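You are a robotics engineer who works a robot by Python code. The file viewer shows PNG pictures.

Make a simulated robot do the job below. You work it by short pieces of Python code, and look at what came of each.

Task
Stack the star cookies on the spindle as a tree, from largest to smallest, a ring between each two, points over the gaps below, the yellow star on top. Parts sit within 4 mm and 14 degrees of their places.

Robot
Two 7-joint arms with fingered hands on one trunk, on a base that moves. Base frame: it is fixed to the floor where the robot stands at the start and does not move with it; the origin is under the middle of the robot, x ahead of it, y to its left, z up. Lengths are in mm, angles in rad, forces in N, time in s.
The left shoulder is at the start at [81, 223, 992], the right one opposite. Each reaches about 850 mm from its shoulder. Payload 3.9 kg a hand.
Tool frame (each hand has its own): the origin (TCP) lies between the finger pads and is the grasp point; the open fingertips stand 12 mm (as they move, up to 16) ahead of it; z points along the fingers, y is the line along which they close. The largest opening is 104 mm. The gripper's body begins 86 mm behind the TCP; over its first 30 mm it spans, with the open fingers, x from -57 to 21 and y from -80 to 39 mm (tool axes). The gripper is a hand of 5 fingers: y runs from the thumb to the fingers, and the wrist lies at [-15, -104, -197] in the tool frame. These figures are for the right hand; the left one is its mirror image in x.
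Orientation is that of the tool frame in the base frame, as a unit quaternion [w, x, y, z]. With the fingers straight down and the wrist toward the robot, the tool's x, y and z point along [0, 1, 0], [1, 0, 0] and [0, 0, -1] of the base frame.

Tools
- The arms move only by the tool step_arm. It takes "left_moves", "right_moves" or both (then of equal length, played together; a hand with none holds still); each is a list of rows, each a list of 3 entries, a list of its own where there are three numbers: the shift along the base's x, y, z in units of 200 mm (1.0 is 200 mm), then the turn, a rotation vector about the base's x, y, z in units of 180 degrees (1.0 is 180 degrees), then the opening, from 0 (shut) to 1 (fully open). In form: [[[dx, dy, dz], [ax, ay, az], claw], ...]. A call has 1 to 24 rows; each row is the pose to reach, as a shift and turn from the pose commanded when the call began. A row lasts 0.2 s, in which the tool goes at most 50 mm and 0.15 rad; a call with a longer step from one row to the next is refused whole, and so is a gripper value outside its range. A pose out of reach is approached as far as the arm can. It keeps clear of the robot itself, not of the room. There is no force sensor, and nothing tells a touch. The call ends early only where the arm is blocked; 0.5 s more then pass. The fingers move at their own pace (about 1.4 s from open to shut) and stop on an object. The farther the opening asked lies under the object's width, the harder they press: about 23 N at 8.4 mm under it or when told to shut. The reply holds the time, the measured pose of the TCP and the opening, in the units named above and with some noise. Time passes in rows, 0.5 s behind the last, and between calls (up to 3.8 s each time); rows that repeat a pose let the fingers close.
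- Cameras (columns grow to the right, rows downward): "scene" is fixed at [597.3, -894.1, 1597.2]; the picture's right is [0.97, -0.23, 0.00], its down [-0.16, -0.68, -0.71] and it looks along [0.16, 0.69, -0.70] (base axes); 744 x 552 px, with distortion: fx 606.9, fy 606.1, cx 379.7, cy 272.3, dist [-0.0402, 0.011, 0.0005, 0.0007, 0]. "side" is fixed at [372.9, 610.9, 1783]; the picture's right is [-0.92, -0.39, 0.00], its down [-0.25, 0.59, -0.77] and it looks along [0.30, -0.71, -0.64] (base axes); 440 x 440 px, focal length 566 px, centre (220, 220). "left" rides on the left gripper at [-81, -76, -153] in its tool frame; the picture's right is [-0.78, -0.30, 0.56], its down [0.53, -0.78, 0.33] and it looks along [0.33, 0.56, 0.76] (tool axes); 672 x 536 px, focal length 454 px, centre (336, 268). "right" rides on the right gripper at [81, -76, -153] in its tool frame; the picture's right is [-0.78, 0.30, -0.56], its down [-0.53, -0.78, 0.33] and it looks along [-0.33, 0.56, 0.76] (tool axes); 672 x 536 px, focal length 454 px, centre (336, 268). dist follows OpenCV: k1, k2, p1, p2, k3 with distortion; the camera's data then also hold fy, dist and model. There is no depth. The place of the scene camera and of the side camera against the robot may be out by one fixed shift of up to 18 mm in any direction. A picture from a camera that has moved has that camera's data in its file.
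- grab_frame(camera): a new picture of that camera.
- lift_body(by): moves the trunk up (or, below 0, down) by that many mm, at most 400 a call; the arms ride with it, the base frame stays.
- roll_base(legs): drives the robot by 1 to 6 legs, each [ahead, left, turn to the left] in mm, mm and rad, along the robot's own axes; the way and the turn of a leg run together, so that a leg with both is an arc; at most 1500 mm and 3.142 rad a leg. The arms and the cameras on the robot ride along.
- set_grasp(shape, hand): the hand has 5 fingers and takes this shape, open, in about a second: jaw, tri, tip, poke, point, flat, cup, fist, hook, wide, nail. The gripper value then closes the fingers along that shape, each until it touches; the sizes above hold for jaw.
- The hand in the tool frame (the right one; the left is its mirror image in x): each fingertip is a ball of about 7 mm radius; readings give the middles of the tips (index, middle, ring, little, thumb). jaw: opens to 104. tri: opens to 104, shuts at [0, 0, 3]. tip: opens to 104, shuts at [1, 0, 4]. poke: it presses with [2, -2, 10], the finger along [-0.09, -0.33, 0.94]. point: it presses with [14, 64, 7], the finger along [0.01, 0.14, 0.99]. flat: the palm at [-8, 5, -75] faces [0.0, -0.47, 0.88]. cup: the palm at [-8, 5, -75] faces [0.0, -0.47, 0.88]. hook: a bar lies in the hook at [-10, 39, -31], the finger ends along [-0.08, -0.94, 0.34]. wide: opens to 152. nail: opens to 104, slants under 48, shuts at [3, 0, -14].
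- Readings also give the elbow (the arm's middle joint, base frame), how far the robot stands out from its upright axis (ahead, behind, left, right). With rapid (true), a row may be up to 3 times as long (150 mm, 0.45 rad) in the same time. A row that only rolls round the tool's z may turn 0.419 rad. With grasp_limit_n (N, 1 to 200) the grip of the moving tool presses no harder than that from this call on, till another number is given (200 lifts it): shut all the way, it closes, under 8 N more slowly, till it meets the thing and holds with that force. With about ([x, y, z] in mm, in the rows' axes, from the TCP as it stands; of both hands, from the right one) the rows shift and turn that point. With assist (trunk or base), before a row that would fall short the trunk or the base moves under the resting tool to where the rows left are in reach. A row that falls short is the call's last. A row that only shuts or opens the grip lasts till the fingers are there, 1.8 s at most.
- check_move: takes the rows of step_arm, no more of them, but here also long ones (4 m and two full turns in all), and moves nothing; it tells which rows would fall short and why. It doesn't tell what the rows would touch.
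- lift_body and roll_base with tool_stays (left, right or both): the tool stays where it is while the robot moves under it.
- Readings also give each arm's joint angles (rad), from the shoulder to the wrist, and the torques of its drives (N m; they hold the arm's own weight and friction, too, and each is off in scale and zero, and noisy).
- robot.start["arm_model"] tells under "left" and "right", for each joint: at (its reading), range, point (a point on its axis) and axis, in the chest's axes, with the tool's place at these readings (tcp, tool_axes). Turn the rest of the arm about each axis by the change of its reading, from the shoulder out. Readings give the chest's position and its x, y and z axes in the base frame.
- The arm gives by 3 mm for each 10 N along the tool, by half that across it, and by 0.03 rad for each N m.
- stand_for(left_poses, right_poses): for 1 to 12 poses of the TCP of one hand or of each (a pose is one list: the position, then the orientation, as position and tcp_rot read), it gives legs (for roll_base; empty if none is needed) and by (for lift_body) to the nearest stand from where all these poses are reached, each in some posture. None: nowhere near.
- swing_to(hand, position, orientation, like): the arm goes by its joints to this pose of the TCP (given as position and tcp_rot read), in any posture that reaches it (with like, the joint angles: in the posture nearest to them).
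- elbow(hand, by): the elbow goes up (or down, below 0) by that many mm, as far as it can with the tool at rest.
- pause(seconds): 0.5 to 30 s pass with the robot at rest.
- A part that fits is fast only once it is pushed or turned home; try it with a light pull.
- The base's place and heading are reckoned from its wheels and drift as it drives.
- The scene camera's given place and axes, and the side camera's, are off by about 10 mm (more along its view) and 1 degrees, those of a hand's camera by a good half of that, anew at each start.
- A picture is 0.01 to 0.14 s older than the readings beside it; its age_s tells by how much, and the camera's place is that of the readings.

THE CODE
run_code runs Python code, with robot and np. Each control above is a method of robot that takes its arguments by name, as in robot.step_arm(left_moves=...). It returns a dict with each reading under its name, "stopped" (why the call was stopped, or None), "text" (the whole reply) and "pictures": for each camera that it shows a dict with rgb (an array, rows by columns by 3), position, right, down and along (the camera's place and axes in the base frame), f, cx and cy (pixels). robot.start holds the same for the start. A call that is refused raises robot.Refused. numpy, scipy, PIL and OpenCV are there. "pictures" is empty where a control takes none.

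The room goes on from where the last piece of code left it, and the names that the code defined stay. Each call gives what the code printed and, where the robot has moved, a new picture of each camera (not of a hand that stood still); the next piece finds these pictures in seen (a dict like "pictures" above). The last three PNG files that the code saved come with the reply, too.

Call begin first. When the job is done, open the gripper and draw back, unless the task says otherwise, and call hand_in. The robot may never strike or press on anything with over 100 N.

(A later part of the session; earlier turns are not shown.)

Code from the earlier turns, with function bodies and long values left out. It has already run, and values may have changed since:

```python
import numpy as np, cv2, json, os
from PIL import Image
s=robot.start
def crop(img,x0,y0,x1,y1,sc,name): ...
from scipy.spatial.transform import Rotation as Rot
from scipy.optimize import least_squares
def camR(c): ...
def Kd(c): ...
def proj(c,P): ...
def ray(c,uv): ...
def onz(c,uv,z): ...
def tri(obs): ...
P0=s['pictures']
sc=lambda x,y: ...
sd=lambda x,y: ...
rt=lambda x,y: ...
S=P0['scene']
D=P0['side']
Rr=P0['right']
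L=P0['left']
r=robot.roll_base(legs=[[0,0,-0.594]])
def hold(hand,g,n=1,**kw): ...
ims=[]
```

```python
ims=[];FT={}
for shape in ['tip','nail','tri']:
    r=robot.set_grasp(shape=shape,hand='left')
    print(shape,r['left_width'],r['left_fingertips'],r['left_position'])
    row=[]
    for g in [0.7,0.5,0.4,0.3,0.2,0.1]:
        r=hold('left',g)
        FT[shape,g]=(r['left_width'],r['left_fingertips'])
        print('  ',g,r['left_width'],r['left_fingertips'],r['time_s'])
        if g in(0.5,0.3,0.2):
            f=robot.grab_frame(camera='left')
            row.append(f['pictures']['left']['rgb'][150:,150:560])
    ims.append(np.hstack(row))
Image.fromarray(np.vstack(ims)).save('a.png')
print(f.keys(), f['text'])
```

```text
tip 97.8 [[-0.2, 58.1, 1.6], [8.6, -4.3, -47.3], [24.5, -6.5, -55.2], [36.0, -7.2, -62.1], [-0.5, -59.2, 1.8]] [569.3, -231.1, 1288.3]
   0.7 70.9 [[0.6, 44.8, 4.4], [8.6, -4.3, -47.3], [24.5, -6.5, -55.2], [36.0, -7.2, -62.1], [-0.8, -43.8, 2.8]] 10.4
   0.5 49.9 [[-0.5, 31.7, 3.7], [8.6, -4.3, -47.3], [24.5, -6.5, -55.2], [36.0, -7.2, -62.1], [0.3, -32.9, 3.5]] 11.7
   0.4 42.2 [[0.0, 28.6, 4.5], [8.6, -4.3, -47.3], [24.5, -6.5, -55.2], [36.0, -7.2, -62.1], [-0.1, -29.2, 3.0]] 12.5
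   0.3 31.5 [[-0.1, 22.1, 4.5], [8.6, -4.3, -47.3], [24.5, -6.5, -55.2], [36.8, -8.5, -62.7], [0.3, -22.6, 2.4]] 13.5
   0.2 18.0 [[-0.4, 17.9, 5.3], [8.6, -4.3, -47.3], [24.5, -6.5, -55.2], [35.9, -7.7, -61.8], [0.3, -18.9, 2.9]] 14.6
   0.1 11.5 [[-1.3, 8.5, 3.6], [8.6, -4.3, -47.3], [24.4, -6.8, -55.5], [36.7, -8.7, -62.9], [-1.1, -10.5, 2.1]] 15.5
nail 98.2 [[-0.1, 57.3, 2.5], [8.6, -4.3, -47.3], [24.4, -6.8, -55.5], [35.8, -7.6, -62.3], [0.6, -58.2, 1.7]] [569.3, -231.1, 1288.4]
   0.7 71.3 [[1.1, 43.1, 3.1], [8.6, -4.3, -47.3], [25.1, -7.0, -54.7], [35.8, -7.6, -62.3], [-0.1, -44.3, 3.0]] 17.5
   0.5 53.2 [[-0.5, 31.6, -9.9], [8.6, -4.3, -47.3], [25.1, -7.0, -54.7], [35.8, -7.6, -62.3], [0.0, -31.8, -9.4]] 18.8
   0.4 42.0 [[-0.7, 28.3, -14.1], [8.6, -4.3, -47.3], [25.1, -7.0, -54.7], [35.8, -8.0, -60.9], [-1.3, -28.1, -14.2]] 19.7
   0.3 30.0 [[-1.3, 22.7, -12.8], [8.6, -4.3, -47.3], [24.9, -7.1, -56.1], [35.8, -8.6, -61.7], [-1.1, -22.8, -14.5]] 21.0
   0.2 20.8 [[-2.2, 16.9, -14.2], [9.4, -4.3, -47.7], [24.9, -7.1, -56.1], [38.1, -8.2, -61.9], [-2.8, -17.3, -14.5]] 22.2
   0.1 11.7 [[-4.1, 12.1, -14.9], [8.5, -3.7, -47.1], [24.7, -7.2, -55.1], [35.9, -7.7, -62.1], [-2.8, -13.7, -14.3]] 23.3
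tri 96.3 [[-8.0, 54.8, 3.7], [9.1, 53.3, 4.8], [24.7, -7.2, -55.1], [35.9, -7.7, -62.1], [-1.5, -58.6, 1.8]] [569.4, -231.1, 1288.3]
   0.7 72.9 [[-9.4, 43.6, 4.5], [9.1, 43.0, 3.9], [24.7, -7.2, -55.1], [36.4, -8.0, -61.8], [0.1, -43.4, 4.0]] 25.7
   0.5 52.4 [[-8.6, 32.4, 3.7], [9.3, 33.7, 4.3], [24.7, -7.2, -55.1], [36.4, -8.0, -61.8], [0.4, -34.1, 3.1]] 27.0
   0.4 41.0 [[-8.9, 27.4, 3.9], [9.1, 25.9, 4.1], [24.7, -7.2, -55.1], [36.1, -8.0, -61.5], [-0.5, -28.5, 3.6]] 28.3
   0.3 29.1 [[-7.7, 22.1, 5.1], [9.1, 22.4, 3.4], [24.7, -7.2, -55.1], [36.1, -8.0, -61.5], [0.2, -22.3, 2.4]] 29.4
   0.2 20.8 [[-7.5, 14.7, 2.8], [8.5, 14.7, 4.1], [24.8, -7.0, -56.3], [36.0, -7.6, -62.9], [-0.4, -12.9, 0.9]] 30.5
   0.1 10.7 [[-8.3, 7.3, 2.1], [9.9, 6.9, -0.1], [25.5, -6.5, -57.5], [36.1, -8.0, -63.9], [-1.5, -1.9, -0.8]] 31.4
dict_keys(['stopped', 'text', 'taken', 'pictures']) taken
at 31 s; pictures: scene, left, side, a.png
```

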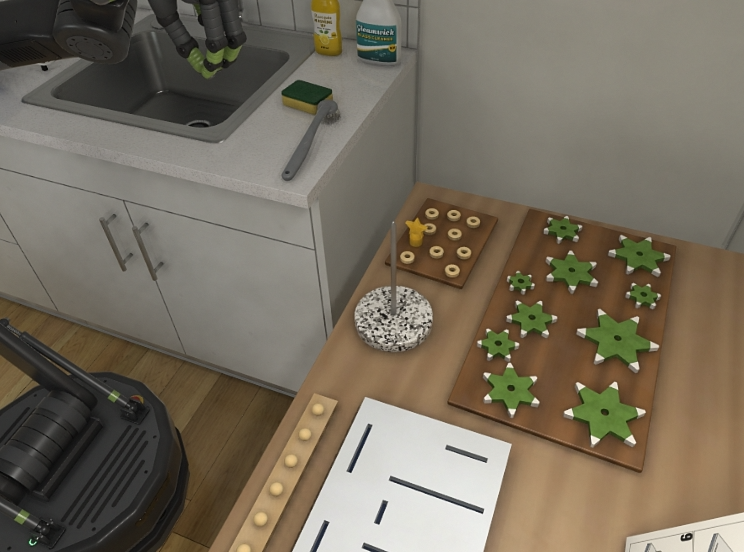

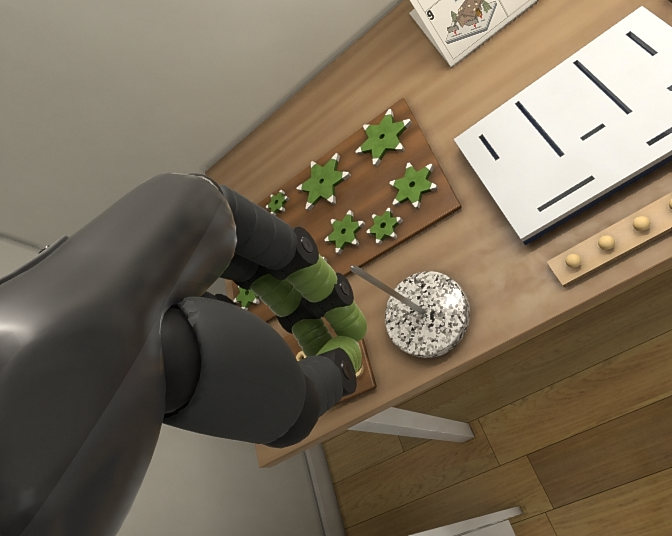

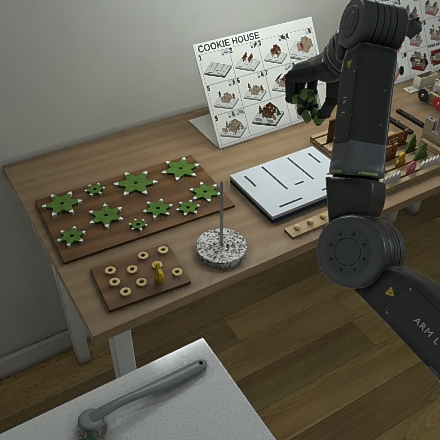

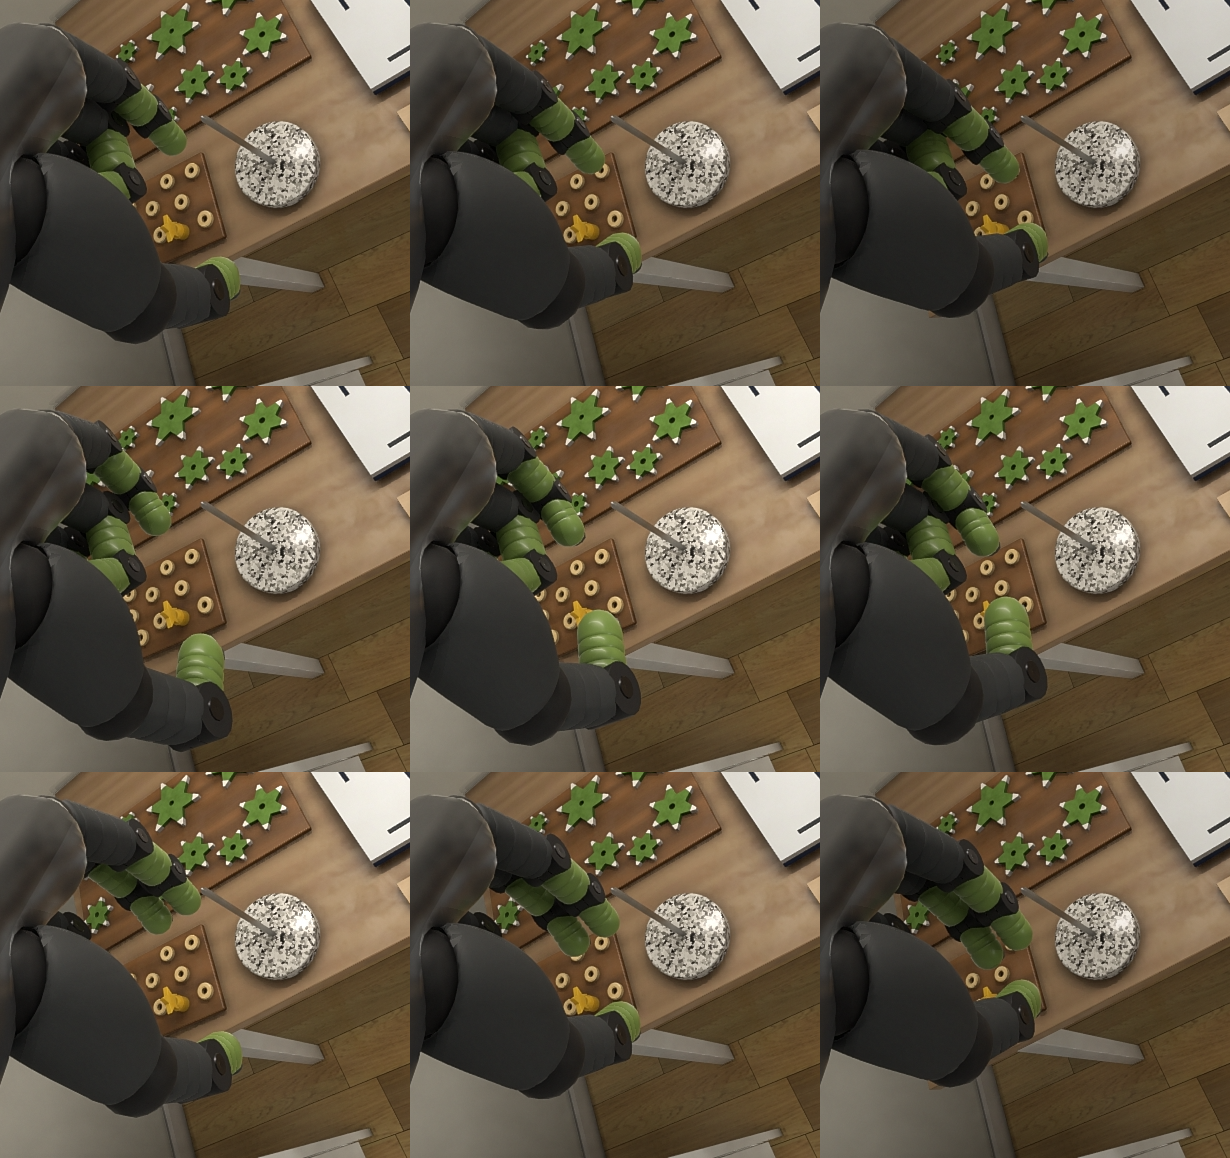

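```python
r=robot.set_grasp(shape='tip',hand='left')
r=robot.set_grasp(shape='tip',hand='right')
LAST=r
AM=robot.start['arm_model']
def fk(hand,q):
    m=AM[hand]; Rm=np.eye(3); t=np.zeros(3); pts=[]
    for i in range(7):
        p=np.array(m['point'][i]); a=np.array(m['axis'][i]); a=a/np.linalg.norm(a)
        pts.append(Rm@p+t)
        Ri=Rot.from_rotvec(a*(q[i]-m['at'][i])).as_matrix()
        t=Rm@(p-Ri@p)+t; Rm=Rm@Ri
    return Rm@np.array(m['tcp'])+t, Rm@np.array(m['tool_axes']).T, np.array(pts)
def q2R(q): return Rot.from_quat([q[1],q[2],q[3],q[0]]).as_matrix()
def R2q(R):
    q=Rot.from_matrix(R).as_quat(); return [q[3],q[0],q[1],q[2]]
def chest(r): return np.array(r['chest position']),np.array(r['chest axes']).T
cp,cR=chest(r)
for h in['left','right']:
    p,Rm,pts=fk(h,r[h+'_joint angles']); print(cR@p+cp, r[h+'_position'], (pts@cR.T+cp)[3], r[h+'_elbow'])
    m=AM[h];P=np.array(m['point']);print(np.linalg.norm(P[3]-P[1]),np.linalg.norm(P[5]-P[3]))
TH=-0.594
def Rz(a): return Rot.from_rotvec([0,0,a]).as_matrix()
RR=Rz(TH) # room->base
R0=np.array([[0,1,0],[1,0,0],[0,0,-1.]]).T
def tool(hand,yaw,tilt):
    # yaw: heading of tool y (deg, in room), tilt: little finger side down (deg)
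    sg=1 if hand=='left' else -1
    return Rz(np.radians(yaw))@Rot.from_rotvec([-sg*np.radians(tilt),0,0]).as_matrix()@R0
print(tool('left',0,30), tool('left',0,30)@[15,-104,-197], tool('left',0,30)@[-81,-76,-153])
def ik(hand,p,R,q0,wm=0.5):
    rg=np.array(AM[hand]['range']);mid=rg.mean(1);hw=(rg[:,1]-rg[:,0])/2
    def f(q):
        pp,RRm,_=fk(hand,q)
        return np.r_[pp-p,200*Rot.from_matrix(RRm@R.T).as_rotvec(),wm*((q-mid)/hw)**3*3]
    o=least_squares(f,np.clip(q0,rg[:,0]+1e-3,rg[:,1]-1e-3),bounds=(rg[:,0],rg[:,1]),max_nfev=60)
    return o.x,np.linalg.norm(o.fun[:6]),np.min(np.minimum(o.x-rg[:,0],rg[:,1]-o.x))
objs={'A':(1117,239),'B':(1113,105),'C':(1133,440),'D':(986,103),'E':(1034,360),'G':(1003,465),'H':(954,174),'I':(1148,342),'ring1':(770,307),'ring9':(790,450),'ring2':(850,300)}
q0=np.array([1.0,0.6,-0.6,1.4,0.6,-1.2,0.4])
for u0 in [400,470]:
    c=np.array([u0-20,0,1190.])
    print('u0',u0)
    for name,(u,v,z) in [(k,(v[0],v[1],890)) for k,v in objs.items()]+[('splo',(787,181,900)),('sphi',(787,181,1110))]:
        o=''
        for yaw in[-45,-15,15,45]:
            q,e,mg=ik('left',np.array([u,v,z])-c,tool('left',yaw,30),q0)
            el=fk('left',q)[2][3]+c
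            o+=f' | {yaw}: e{e:.0f} m{mg:.2f} el{np.round(el).astype(int)}'
        print(name,o)
```

```text
[ 566.98 -229.63 1288.84] [569.3, -231.1, 1288.4] [ 419.69   25.44 1255.84] [420.8, 28.3, 1255.3]
328.2126444852483 303.1059550718197
[ 160.26 -466.13 1322.29] [161.7, -467.9, 1319.3] [-221.97 -400.32 1419.8 ] [-220.1, -397.3, 1417.3]
328.2095976658818 303.11895354794297
[[ 0.    1.    0.  ]
 [ 0.87  0.   -0.5 ]
 [-0.5   0.   -0.87]] [-104.    111.49  163.11] [-76.     6.35 173.  ]
u0 400
A  | -45: e70 m0.09 el[ 732  297 1127] | -15: e19 m0.09 el[ 730  297 1120] | 15: e0 m0.79 el[ 687  360 1060] | 45: e0 m0.80 el[ 678  340 1026]
B  | -45: e56 m0.09 el[ 739  237 1124] | -15: e5 m0.10 el[ 738  232 1118] | 15: e0 m0.73 el[ 708  312 1063] | 45: e0 m0.62 el[ 707  277 1045]
C  | -45: e127 m0.09 el[ 706  371 1134] | -15: e78 m0.09 el[ 703  373 1124] | 15: e28 m0.09 el[ 705  366 1119] | 45: e0 m0.48 el[ 686  378 1079]
D  | -45: e0 m0.77 el[ 698  332 1056] | -15: e0 m0.98 el[ 652  389 1030] | 15: e0 m0.88 el[ 637  389 1010] | 45: e0 m0.53 el[634 316 960]
E  | -45: e45 m0.09 el[ 710  361 1127] | -15: e0 m0.42 el[ 679  391 1081] | 15: e0 m1.12 el[ 602  454 1044] | 45: e0 m0.95 el[ 590  437 1009]
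G  | -45: e61 m0.09 el[ 685  405 1131] | -15: e13 m0.10 el[ 677  414 1120] | 15: e0 m0.95 el[ 581  465 1039] | 45: e0 m1.09 el[ 548  479 1030]
H  | -45: e0 m0.74 el[ 663  392 1050] | -15: e0 m1.03 el[ 608  434 1023] | 15: e0 m0.74 el[ 590  443 1016] | 45: e0 m0.55 el[591 374 955]
I  | -45: e110 m0.09 el[ 722  334 1131] | -15: e60 m0.09 el[ 720  334 1122] | 15: e12 m0.10 el[ 723  323 1118] | 45: e0 m0.66 el[ 692  348 1059]
ring1  | -45: e0 m0.76 el[ 478  520 1061] | -15: e0 m0.53 el[ 434  550 1156] | 15: e0 m0.26 el[ 428  552 1194] | 45: e0 m0.08 el[ 378  492 1005]
ring9  | -45: e0 m0.50 el[ 505  524 1088] | -15: e0 m0.87 el[ 421  529 1068] | 15: e0 m0.67 el[ 400  551 1208] | 45: e0 m0.40 el[ 399  551 1214]
ring2  | -45: e0 m0.70 el[ 554  491 1056] | -15: e0 m0.78 el[ 485  514 1052] | 15: e0 m0.48 el[ 463  536 1097] | 45: e0 m0.31 el[ 463  491 1004]
splo  | -45: e0 m0.66 el[ 536  495 1047] | -15: e0 m0.36 el[ 494  523 1078] | 15: e0 m0.14 el[ 479  505 1032] | 45: e0 m0.07 el[503 437 955]
sphi  | -45: e0 m0.61 el[ 582  504 1136] | -15: e0 m0.31 el[ 548  518 1122] | 15: e0 m0.08 el[ 558  518 1145] | 45: e0 m0.00 el[ 596  487 1274]
u0 470
A  | -45: e26 m0.09 el[ 799  306 1123] | -15: e0 m0.80 el[ 742  378 1050] | 15: e0 m1.06 el[ 700  414 1027] | 45: e0 m0.79 el[698 373 986]
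B  | -45: e10 m0.10 el[ 808  241 1120] | -15: e0 m0.83 el[ 757  344 1045] | 15: e0 m0.90 el[ 739  364 1032] | 45: e0 m0.67 el[739 310 997]
C  | -45: e86 m0.09 el[ 768  385 1133] | -15: e37 m0.09 el[ 763  390 1123] | 15: e0 m0.61 el[ 718  418 1059] | 45: e0 m1.08 el[ 678  438 1030]
D  | -45: e0 m0.84 el[ 721  391 1030] | -15: e0 m0.82 el[ 679  425 1015] | 15: e0 m0.59 el[ 673  420 1003] | 45: e0 m0.40 el[640 290 907]
E  | -45: e4 m0.10 el[ 771  374 1119] | -15: e0 m0.84 el[ 661  461 1042] | 15: e0 m1.01 el[ 607  500 1057] | 45: e0 m0.78 el[ 603  481 1022]
G  | -45: e24 m0.09 el[ 744  419 1124] | -15: e0 m0.68 el[ 654  477 1062] | 15: e0 m1.08 el[ 574  502 1038] | 45: e0 m0.87 el[ 551  518 1059]
H  | -45: e0 m0.83 el[ 680  443 1038] | -15: e0 m0.72 el[ 630  476 1035] | 15: e0 m0.47 el[ 618  474 1022] | 45: e0 m0.40 el[611 379 928]
I  | -45: e67 m0.09 el[ 787  346 1129] | -15: e16 m0.09 el[ 783  350 1120] | 15: e0 m0.88 el[ 715  413 1048] | 45: e0 m0.98 el[ 700  399 1010]
ring1  | -45: e0 m0.60 el[ 481  531 1073] | -15: e0 m0.35 el[ 464  551 1212] | 15: e0 m0.10 el[ 450  548 1227] | 45: e23 m0.00 el[ 506  551 1213]
ring9  | -45: e0 m0.60 el[ 504  542 1111] | -15: e0 m0.35 el[ 452  550 1194] | 15: e0 m0.52 el[ 404  540 1214] | 45: e0 m0.26 el[ 402  539 1226]
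ring2  | -45: e0 m0.76 el[ 559  516 1059] | -15: e0 m0.55 el[ 499  541 1105] | 15: e0 m0.27 el[ 505  552 1181] | 45: e0 m0.10 el[462 486 994]
splo  | -45: e0 m0.41 el[ 553  520 1063] | -15: e0 m0.15 el[ 525  544 1125] | 15: e16 m0.00 el[454 461 966] | 45: e35 m0.00 el[474 334 881]
sphi  | -45: e0 m0.36 el[ 598  530 1148] | -15: e0 m0.09 el[ 548  546 1169] | 15: e28 m0.00 el[ 621  519 1135] | 45: e41 m0.00 el[ 650  473 1329]
at 33 s; pictures: scene, right, left, side
```

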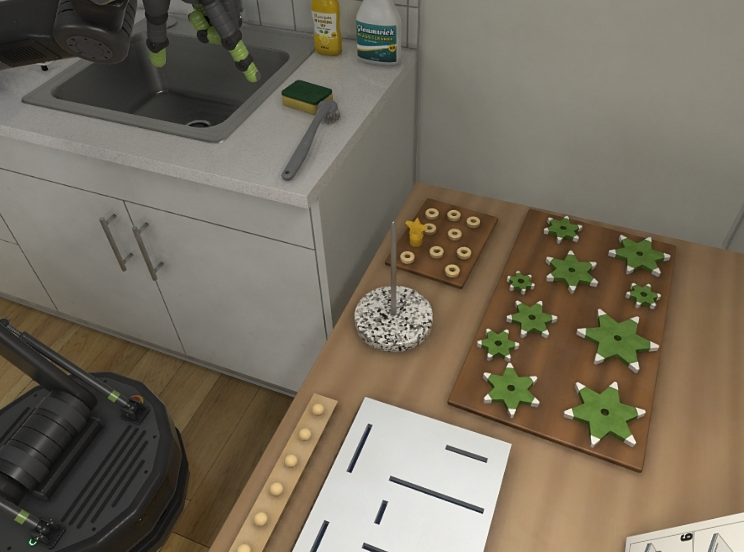

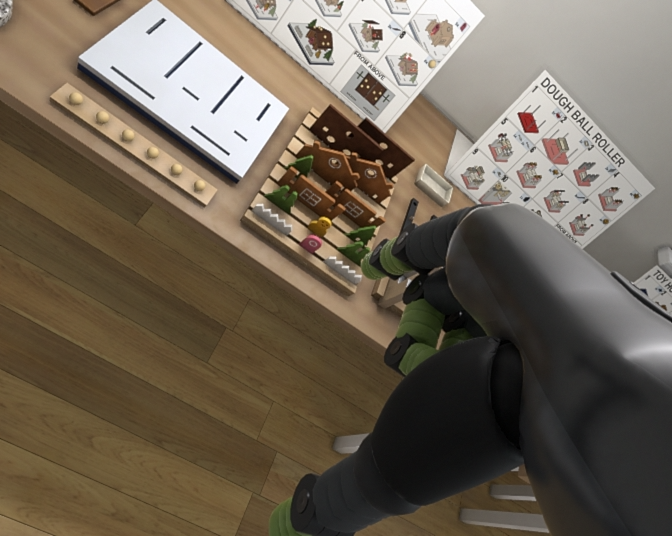

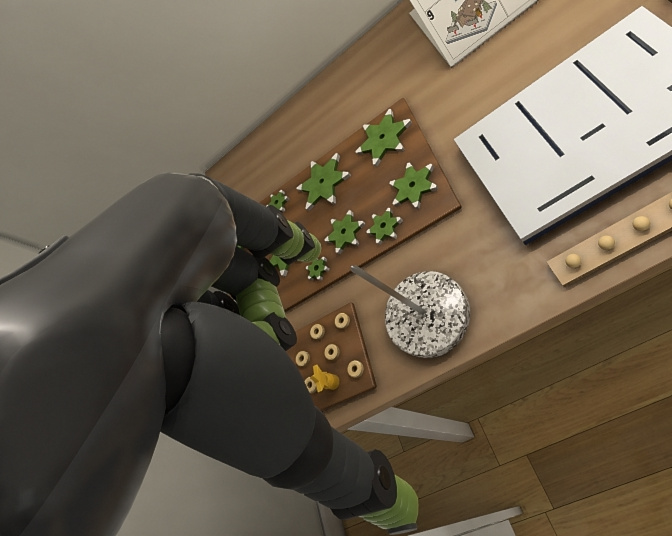

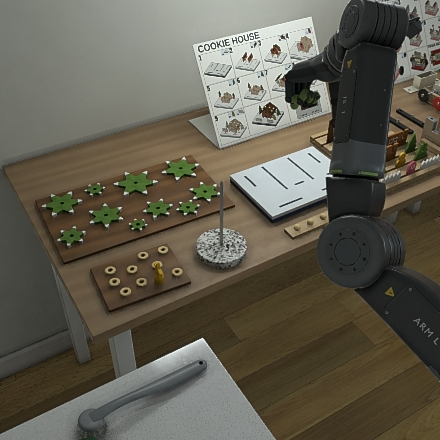

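```python
r=robot.roll_base(legs=[[0,0,-0.018],[300,0,0]])
print(r['stopped'],r['robot x, y, heading'],r['stands out'])
f=robot.grab_frame(camera='scene'); Image.fromarray(f['pictures']['scene']['rgb']).save('a.png')
```

```text
None [248.7, -167.5, -0.599] [670.0, 364.0, 326.0, 538.0]
at 38 s; pictures: scene, right, left, side, a.png
```

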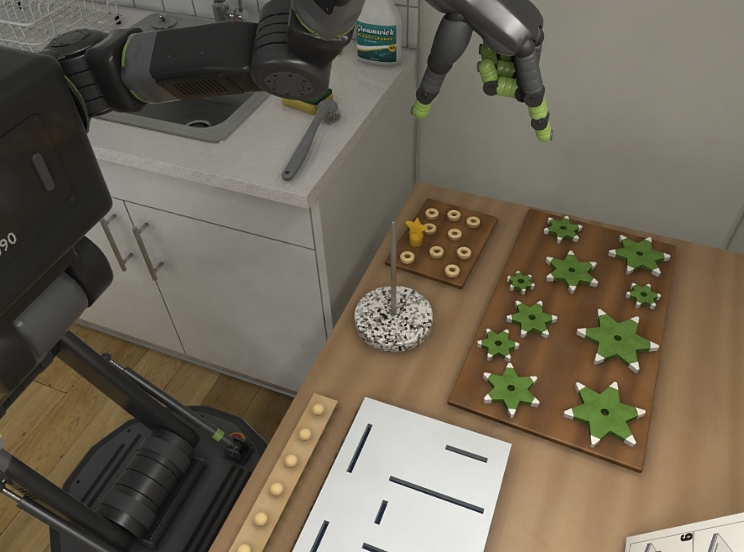

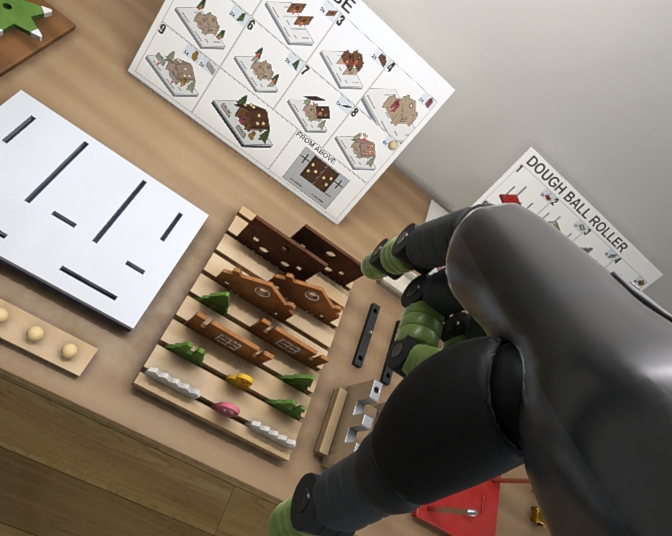

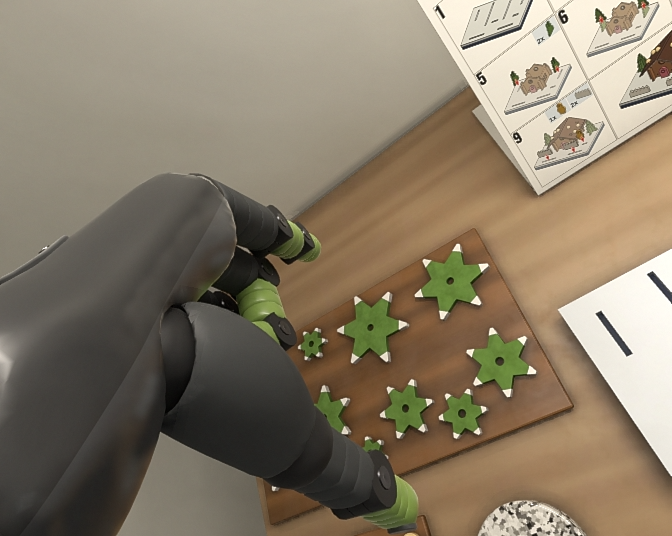

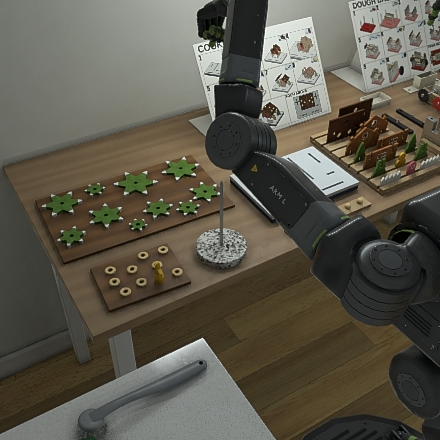

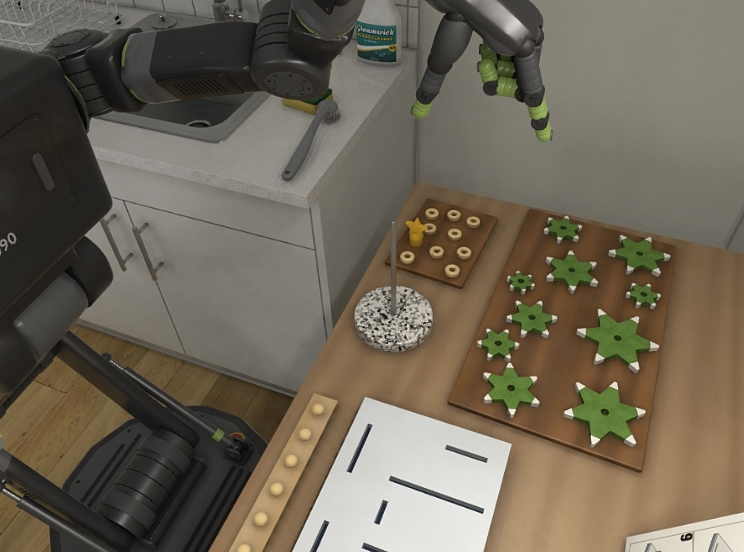

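```python
r=robot.roll_base(legs=[[150,0,0]])
print(r['text']); LAST=r
import pickle
def toR(p): return RR.T@np.array(p,float)      # base -> room
def toB(p): return RR@np.array(p,float)
def camroom(c):
    d=dict(c)
    for k in['position','right','down','along']: d[k]=RR.T@np.array(c[k],float)
    return d
def pose(h,r=None):
    r=r or LAST
    return toR(r[h+'_position']), RR.T@q2R(r[h+'_tcp_rot'])
def show(h,r=None):
    r=r or LAST
    p,R=pose(h,r)
    yaw=np.degrees(np.arctan2(R[1,1],R[0,1]))
    print(h,'p',p,'yaw %.1f'%yaw,'tilt %.1f'%np.degrees(np.arcsin(-R[2,0])*(1 if h=='left' else -1)),'ypitch %.1f'%np.degrees(np.arcsin(R[2,1])),'w',r[h+'_width'],'el',toR(r[h+'_elbow']).round(),'q',r[h+'_joint angles'],'t',r['time_s'],r['stopped'])
show('left');show('right'); print(toR(r['chest position']))
```

```text
time_s: 42.3
left_position: [935.1, -494.5, 1288.0]
left_tcp_rot: [0.001, 0.884, 0.468, 0.001]
left_width: 102.2
left_shape: tip
left_fingertips: [[0.3, 56.3, 3.6], [9.4, -4.1, -47.0], [25.1, -7.0, -55.5], [36.7, -7.9, -61.7], [0.0, -59.8, 2.1]]
left_joint angles: [1.754, 0.124, -0.606, 1.021, 0.625, -1.92, 0.459]
left_joint torques: [16.46, 1.33, 3.53, 3.62, -0.3, 0.55, 0.06]
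left_elbow: [788.9, -233.4, 1255.2]
right_position: [525.9, -722.8, 1320.6]
right_tcp_rot: [-0.001, 0.883, 0.469, 0.002]
right_width: 97.8
right_shape: tip
right_fingertips: [[0.2, 57.7, 2.2], [-8.9, -2.8, -47.4], [-24.7, -7.9, -55.0], [-36.0, -7.5, -62.1], [0.2, -59.3, 1.9]]
right_joint angles: [0.031, 2.318, 0.585, 1.752, 2.122, -1.292, 0.546]
right_joint torques: [6.99, 7.7, 4.87, -5.11, -0.38, 0.54, 0.02]
right_elbow: [143.0, -650.1, 1422.2]
trunk travel left (down, up): [-304.0, 87.0]
robot x, y, heading: [370.1, -253.0, -0.598]
stands out: [669.0, 365.0, 326.0, 538.0]
chest position: [353.9, -242.4, 1189.8]
chest axes: [[0.8273, -0.5609, -0.0304], [0.5612, 0.8277, 0.0012], [0.0245, -0.018, 0.9995]]
left p [1051.69  113.56 1288.  ] yaw -0.2 tilt -0.0 ypitch 0.2 w 102.2 el [ 784.  248. 1255.] q [1.754, 0.124, -0.606, 1.021, 0.625, -1.92, 0.459] t 42.3 None
right p [ 840.35 -304.65 1320.6 ] yaw -0.0 tilt 0.3 ypitch 0.0 w 97.8 el [ 482. -459. 1422.] q [0.031, 2.318, 0.585, 1.752, 2.122, -1.292, 0.546] t 42.3 None
[ 428.95   -2.81 1189.8 ]
at 42 s; pictures: scene, right, left, side
```

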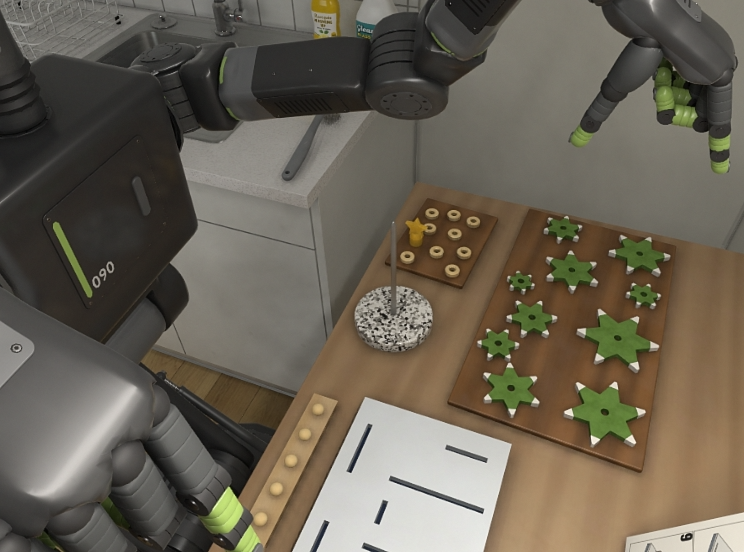

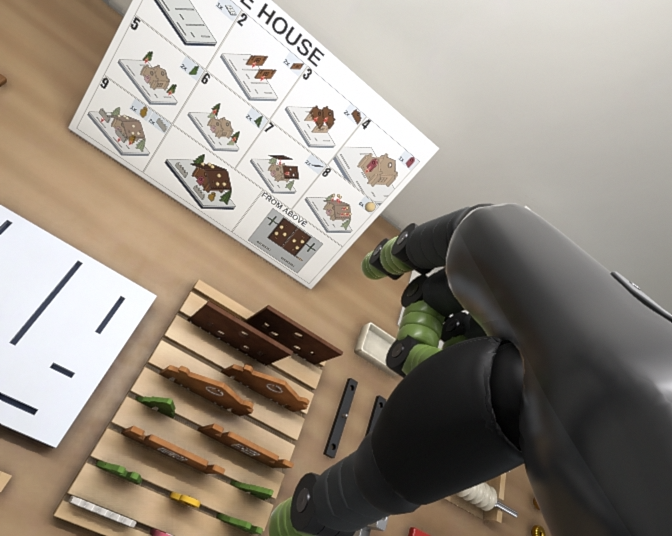

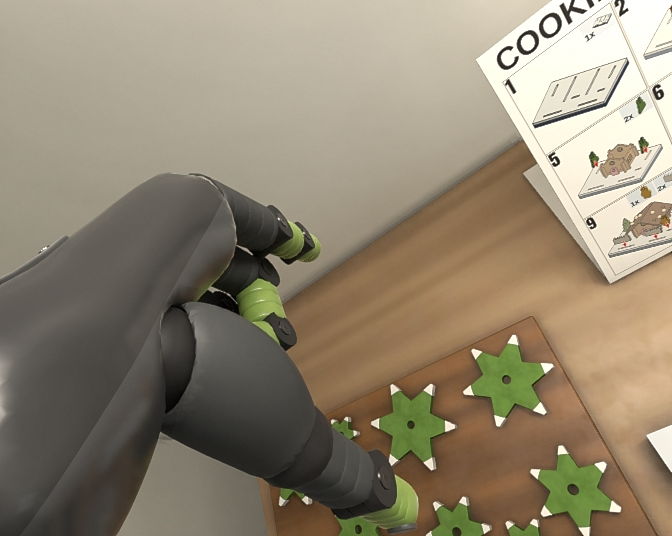

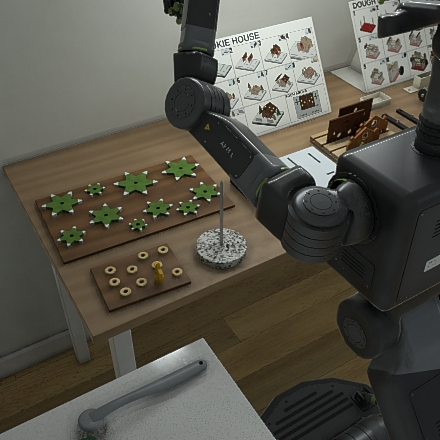

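```python
CMD={h:[*pose(h),1.0] for h in['left','right']}
def avgpose(h,n=1):
    return pose(h)
def _rows(h,wps,g=None):
    p0,Rc,g0=CMD[h]; rows=[]
    for (p,R,gg) in wps:
        rows.append([list(map(float,toB(p-p0)/200)),list(map(float,toB(Rot.from_matrix(R@Rc.T).as_rotvec())/np.pi)),float(gg)])
    return rows
def path(p0,Ra,p,R,speed,rspeed,ease=True):
    rv=Rot.from_matrix(R@Ra.T).as_rotvec()
    n=max(1,int(np.ceil(max(np.linalg.norm(p-p0)/speed,np.linalg.norm(rv)/rspeed)-1e-9)))
    ts=np.arange(1,n+1)/n
    if ease and n>=2: ts=np.r_[0.4/n,(np.arange(1,n)+0.0)/n,1-0.35/n,1]
    return [(p0+(p-p0)*t,Rot.from_rotvec(rv*t).as_matrix()@Ra) for t in ts]
class Stop(Exception): pass
def play(h,wps,**kw):
    global LAST
    for i in range(0,len(wps),24):
        ch=wps[i:i+24]
        r=robot.step_arm(**{h+'_moves':_rows(h,ch)},**kw); LAST=r
        if r['stopped']:
            print('STOPPED',r['stopped']); show(h)
            CMD[h]=[*pose(h),ch[-1][2]]
            raise Stop(r['stopped'])
        CMD[h]=[ch[-1][0].copy(),ch[-1][1].copy(),ch[-1][2]]
    return r
def go(h,p=None,R=None,g=None,speed=35,rspeed=0.12,check=True,via=(),**kw):
    p0,Ra,g0=CMD[h]
    p=p0 if p is None else np.array(p,float); R=Ra if R is None else R; g=g0 if g is None else g
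    wps=[]
    for (pp,RRr) in list(via)+[(p,R)]:
        pp=np.array(pp,float); RRr=Ra if RRr is None else RRr
        wps+=[(a,b,g) for a,b in path(p0,Ra,pp,RRr,speed,rspeed)]; p0,Ra=pp,RRr
    return play(h,wps,**kw)
def grip(h,g,n=1,**kw):
    p0,Ra,g0=CMD[h]
    return play(h,[(p0,Ra,g)]*n,**kw)
def snap(cam):
    f=robot.grab_frame(camera=cam)['pictures'][cam]
    return camroom(f)
def chk(h,wps):
    return robot.check_move(**{h+'_moves':_rows(h,[(np.array(p,float),R,CMD[h][2]) for p,R in wps])})['text']
print(chk('left',[((1000,280,1288),tool('left',0,30)),((1000,280,1100),tool('left',0,30))]))
go('left',(1000,280,1100),tool('left',0,30),via=[((1000,280,1250),tool('left',0,30))])
show('left')
for i in range(5):
    c=snap('left'); print(c['position'],c['along']*1000,c['age_s'])
crop(c['rgb'],0,0,672,536,2,'a.png')
```

```text
every row is in reach
left fingertips at the last pose, as now bent (base frame): [[1032.0, -359.0, 1097.0], [1000.0, -298.0, 1136.0], [1008.0, -282.0, 1135.0], [1014.0, -270.0, 1135.0], [936.0, -294.0, 1098.0]]
left p [1001.25  282.94 1099.4 ] yaw 0.3 tilt 29.9 ypitch -0.1 w 102.2 el [ 672.  447. 1070.] q [0.983, 0.789, -0.297, 1.6, 1.213, -1.522, 0.567] t 48.5 None
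[ 925.52  288.4  1272.4 ] [ 554.91  -89.09 -827.1 ] 0.027
[ 925.58  288.31 1272.4 ] [ 554.86  -89.   -827.1 ] 0.047
[ 925.58  288.31 1272.4 ] [ 554.8   -88.92 -827.2 ] 0.044
[ 925.58  288.31 1272.4 ] [ 554.8   -88.92 -827.2 ] 0.031
[ 925.58  288.31 1272.4 ] [ 554.8   -88.92 -827.2 ] 0.018
at 49 s; pictures: scene, left, side, a.png
```

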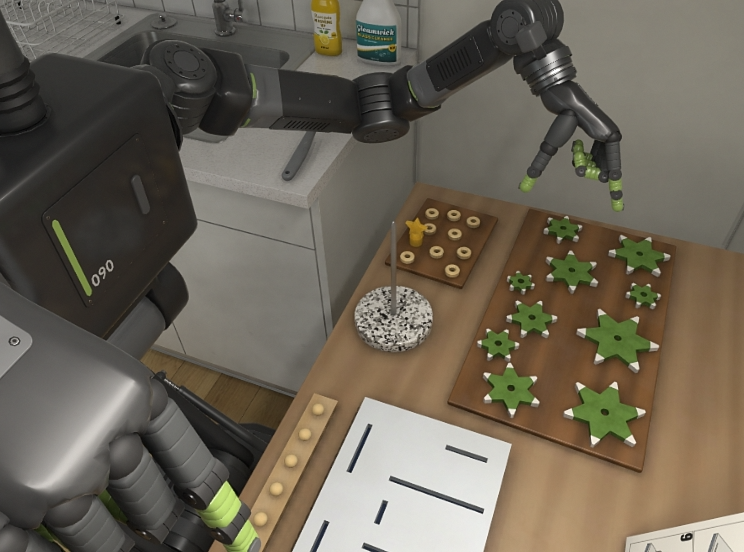

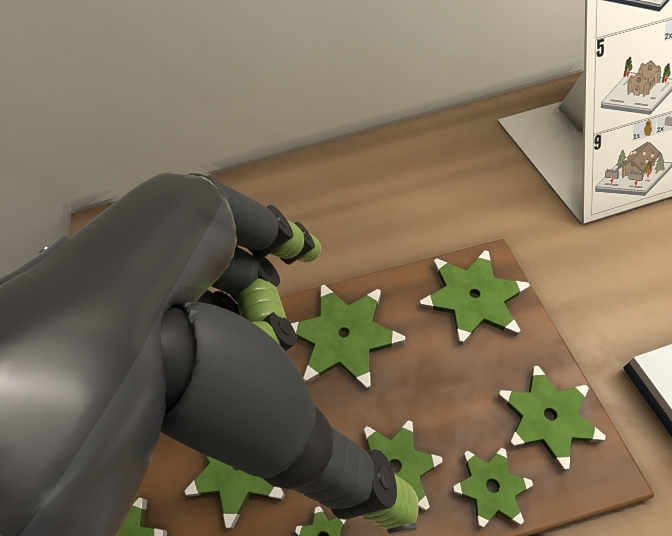

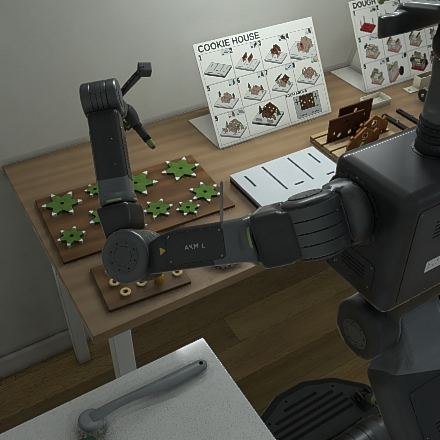

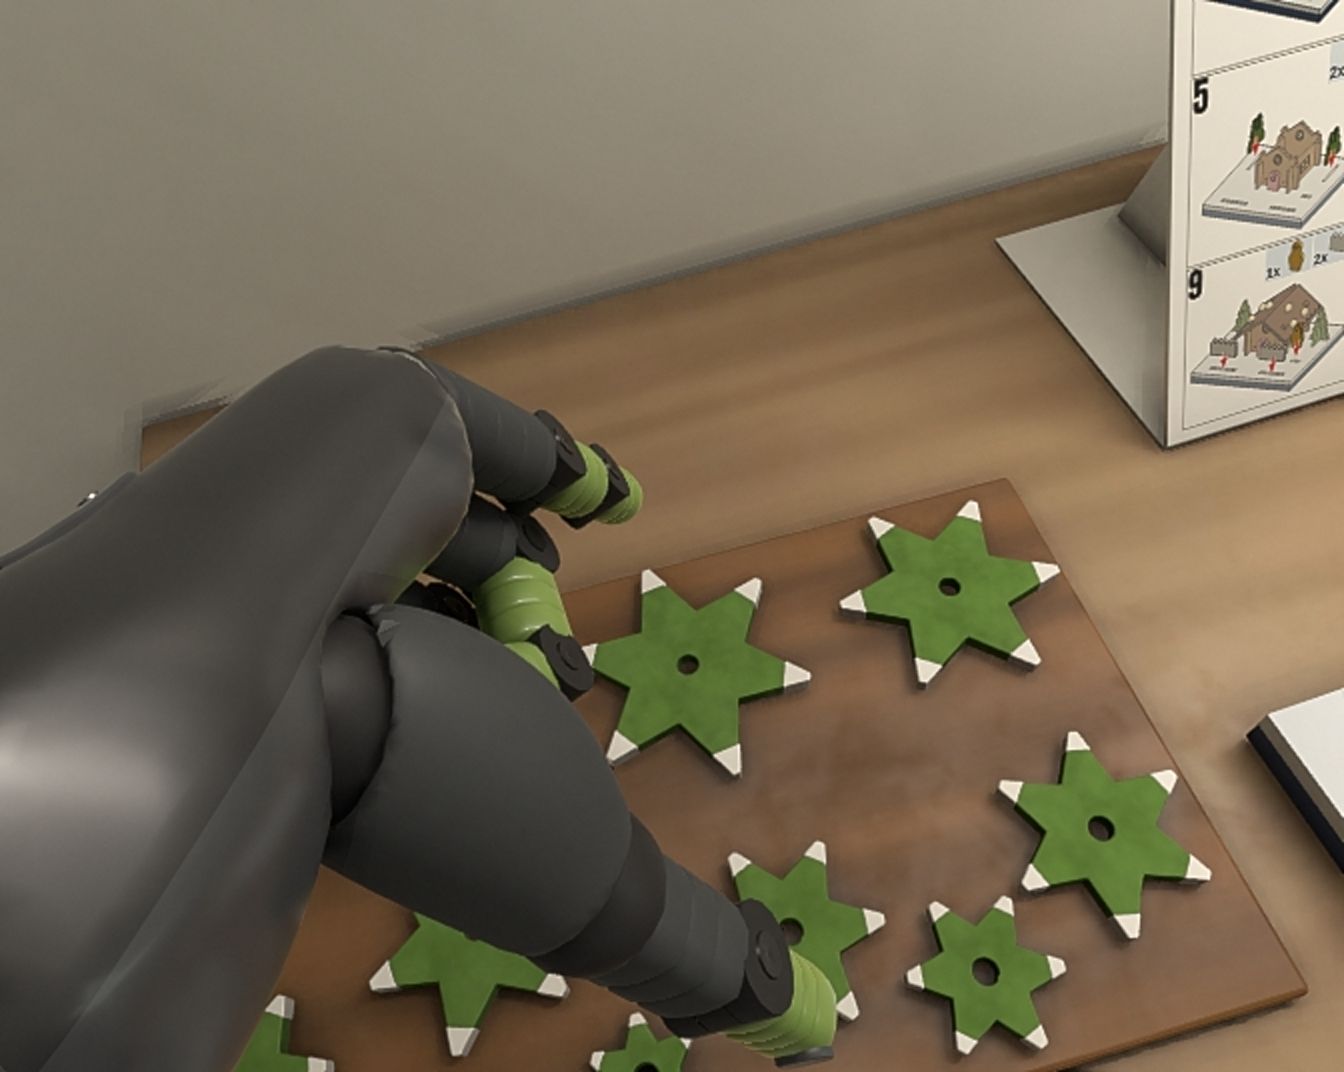

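```python
SP=np.array([787.,181.]); SPTOP=1075.
def segdist(a,b,c,d):
    t=np.linspace(0,1,25)[:,None]; A=a+(b-a)*t; B=c+(d-c)*t
    return np.min(np.linalg.norm(A[:,None]-B[None],axis=2))
def clear(h,r=None):
    r=r or LAST
    cp,cR=chest(r); pts=(fk(h,r[h+'_joint angles'])[2]@cR.T+cp)@RR
    a=np.r_[SP,880];b=np.r_[SP,SPTOP]
    return [round(segdist(pts[1],pts[3],a,b)),round(segdist(pts[3],pts[5],a,b))], pts[3].round(), pts[5].round()
VIEWS=[]
def view(h,p,R,**kw):
    go(h,p,R,**kw); 
    grip(h,CMD[h][2],1)
    c=snap(h); c['hand']=h; c['pose']=pose(h); VIEWS.append(c)
    pp,Rm=pose(h)
    print(len(VIEWS)-1,'err',pp-CMD[h][0],np.degrees(Rot.from_matrix(Rm@CMD[h][1].T).as_rotvec()),clear(h),LAST[h+'_joint angles'])
    return c
T=lambda y,t:tool('left',y,t)
for p,R in [((1000,280,1100),T(0,30)),((1000,450,1060),T(15,30)),((1030,350,1000),T(0,30)),((900,430,1080),T(-10,40)),((880,330,1120),T(0,15)),((900,220,1140),T(-30,30))]:
    view('left',p,R)
Image.fromarray(np.vstack([np.hstack([v['rgb'] for v in VIEWS[i:i+3]]) for i in(0,3)])).save('a.png')
```

```text
0 err [ 1.25  2.94 -0.7 ] [0.04 0.25 0.28] ([271, 260], array([ 669.,  452., 1069.]), array([ 894.,  397., 1265.])) [0.983, 0.789, -0.297, 1.6, 1.213, -1.522, 0.567]
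1 err [0.63 0.02 0.1 ] [ 0.04  0.14 -0.04] ([311, 341], array([ 610.,  494., 1070.]), array([ 868.,  533., 1224.])) [0.808, 0.976, -0.129, 1.393, 1.229, -1.389, 0.414]
2 err [0.15 2.54 0.8 ] [ 0.12 -0.08  0.26] ([281, 279], array([ 646.,  453., 1039.]), array([ 922.,  466., 1164.])) [0.827, 0.792, -0.243, 1.344, 1.236, -1.339, 0.241]
3 err [-2.86  3.34  2.1 ] [-0.29  0.05  0.17] ([328, 384], array([ 567.,  511., 1065.]), array([ 815.,  590., 1221.])) [0.6, 1.058, 0.124, 1.403, 1.71, -1.621, 0.096]
4 err [-2.19  1.35 -0.4 ] [-0.01 -0.1  -0.03] ([328, 312], array([ 581.,  518., 1102.]), array([ 771.,  399., 1306.])) [0.826, 1.126, -0.161, 2.009, 1.347, -1.646, 0.653]
5 err [ 1.99  1.22 -0.6 ] [-0.11  0.02  0.13] ([270, 259], array([ 674.,  452., 1081.]), array([ 865.,  372., 1303.])) [1.04, 0.796, -0.297, 1.721, 1.604, -1.698, 0.365]
at 65 s; pictures: scene, left, side
```

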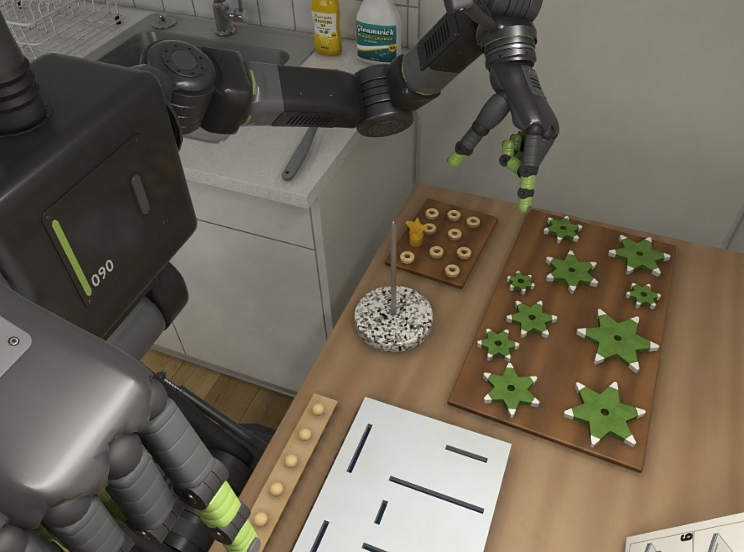

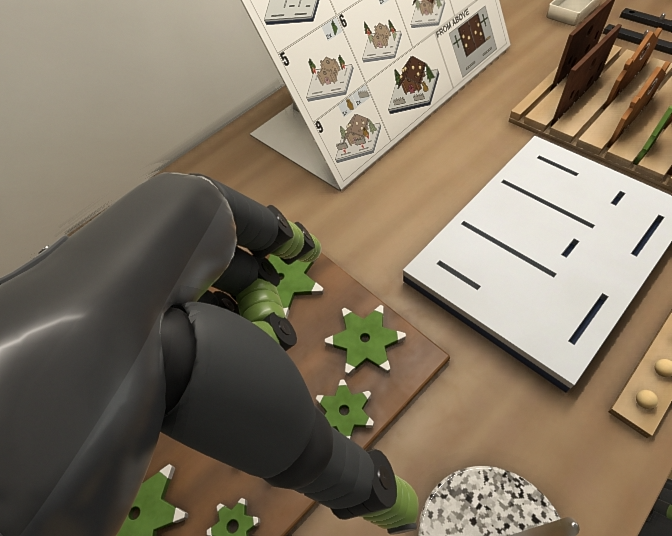

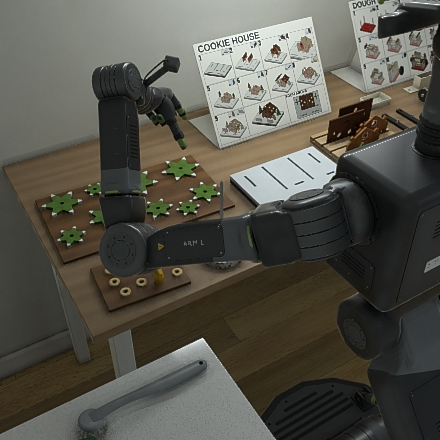

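```python
for p,R in [((820,300,1150),T(-30,30)),((780,230,1130),T(-45,30)),((740,380,1120),T(-15,30)),((760,450,1040),T(-15,30)),((800,400,1000),T(-45,30)),((720,500,1080),T(0,20))]:
    view('left',p,R)
def sheet(ims,name,cols=3,sc=0.75):
    ims=[cv2.resize(i,None,fx=sc,fy=sc,interpolation=cv2.INTER_AREA if sc<1 else cv2.INTER_CUBIC) for i in ims]
    H=max(i.shape[0] for i in ims);W=max(i.shape[1] for i in ims)
    ims=[np.pad(i,((0,H-i.shape[0]),(0,W-i.shape[1]),(0,0))) for i in ims]
    while len(ims)%cols: ims.append(np.zeros_like(ims[0]))
    Image.fromarray(np.vstack([np.hstack(ims[i:i+cols]) for i in range(0,len(ims),cols)])).save(name)
sheet([v['rgb'] for v in VIEWS[:6]],'a.png');sheet([v['rgb'] for v in VIEWS[6:12]],'b.png')
```

```text
6 err [-0.92  2.18 -0.8 ] [-0.04  0.1   0.1 ] ([325, 340], array([ 585.,  512., 1089.]), array([ 782.,  452., 1311.])) [0.773, 1.082, -0.01, 1.859, 1.861, -1.717, 0.304]
7 err [ 0.28  2.42 -1.1 ] [ 0.06 -0.21  0.22] ([311, 286], array([ 608.,  493., 1069.]), array([ 782.,  385., 1293.])) [0.791, 0.977, -0.096, 2.014, 1.929, -1.719, 0.302]
8 err [ 0.45  0.73 -0.7 ] [ 0.12 -0.11  0.12] ([344, 404], array([ 478.,  519., 1045.]), array([ 666.,  516., 1283.])) [0.023, 1.077, 0.841, 2.028, 1.854, -1.792, 0.335]
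9 err [-0.03  0.27 -0.1 ] [ 0.12 -0.11  0.12] ([345, 424], array([ 455.,  506., 1022.]), array([ 685.,  586., 1203.])) [-0.113, 0.995, 0.829, 1.794, 1.733, -1.749, -0.03]
10 err [-1.71  1.21  0.7 ] [-0.04  0.04  0.09] ([339, 374], array([ 520.,  519., 1057.]), array([ 801.,  555., 1165.])) [0.29, 1.121, 0.145, 1.573, 1.913, -1.745, -0.431]
11 err [ 0.38  2.45 -0.6 ] [0.06 0.05 0.12] ([346, 463], array([ 414.,  514., 1042.]), array([ 613.,  584., 1259.])) [-0.354, 1.026, 1.204, 1.913, 1.627, -1.772, 0.094]
at 83 s; pictures: scene, left, side, a.png, b.png
```

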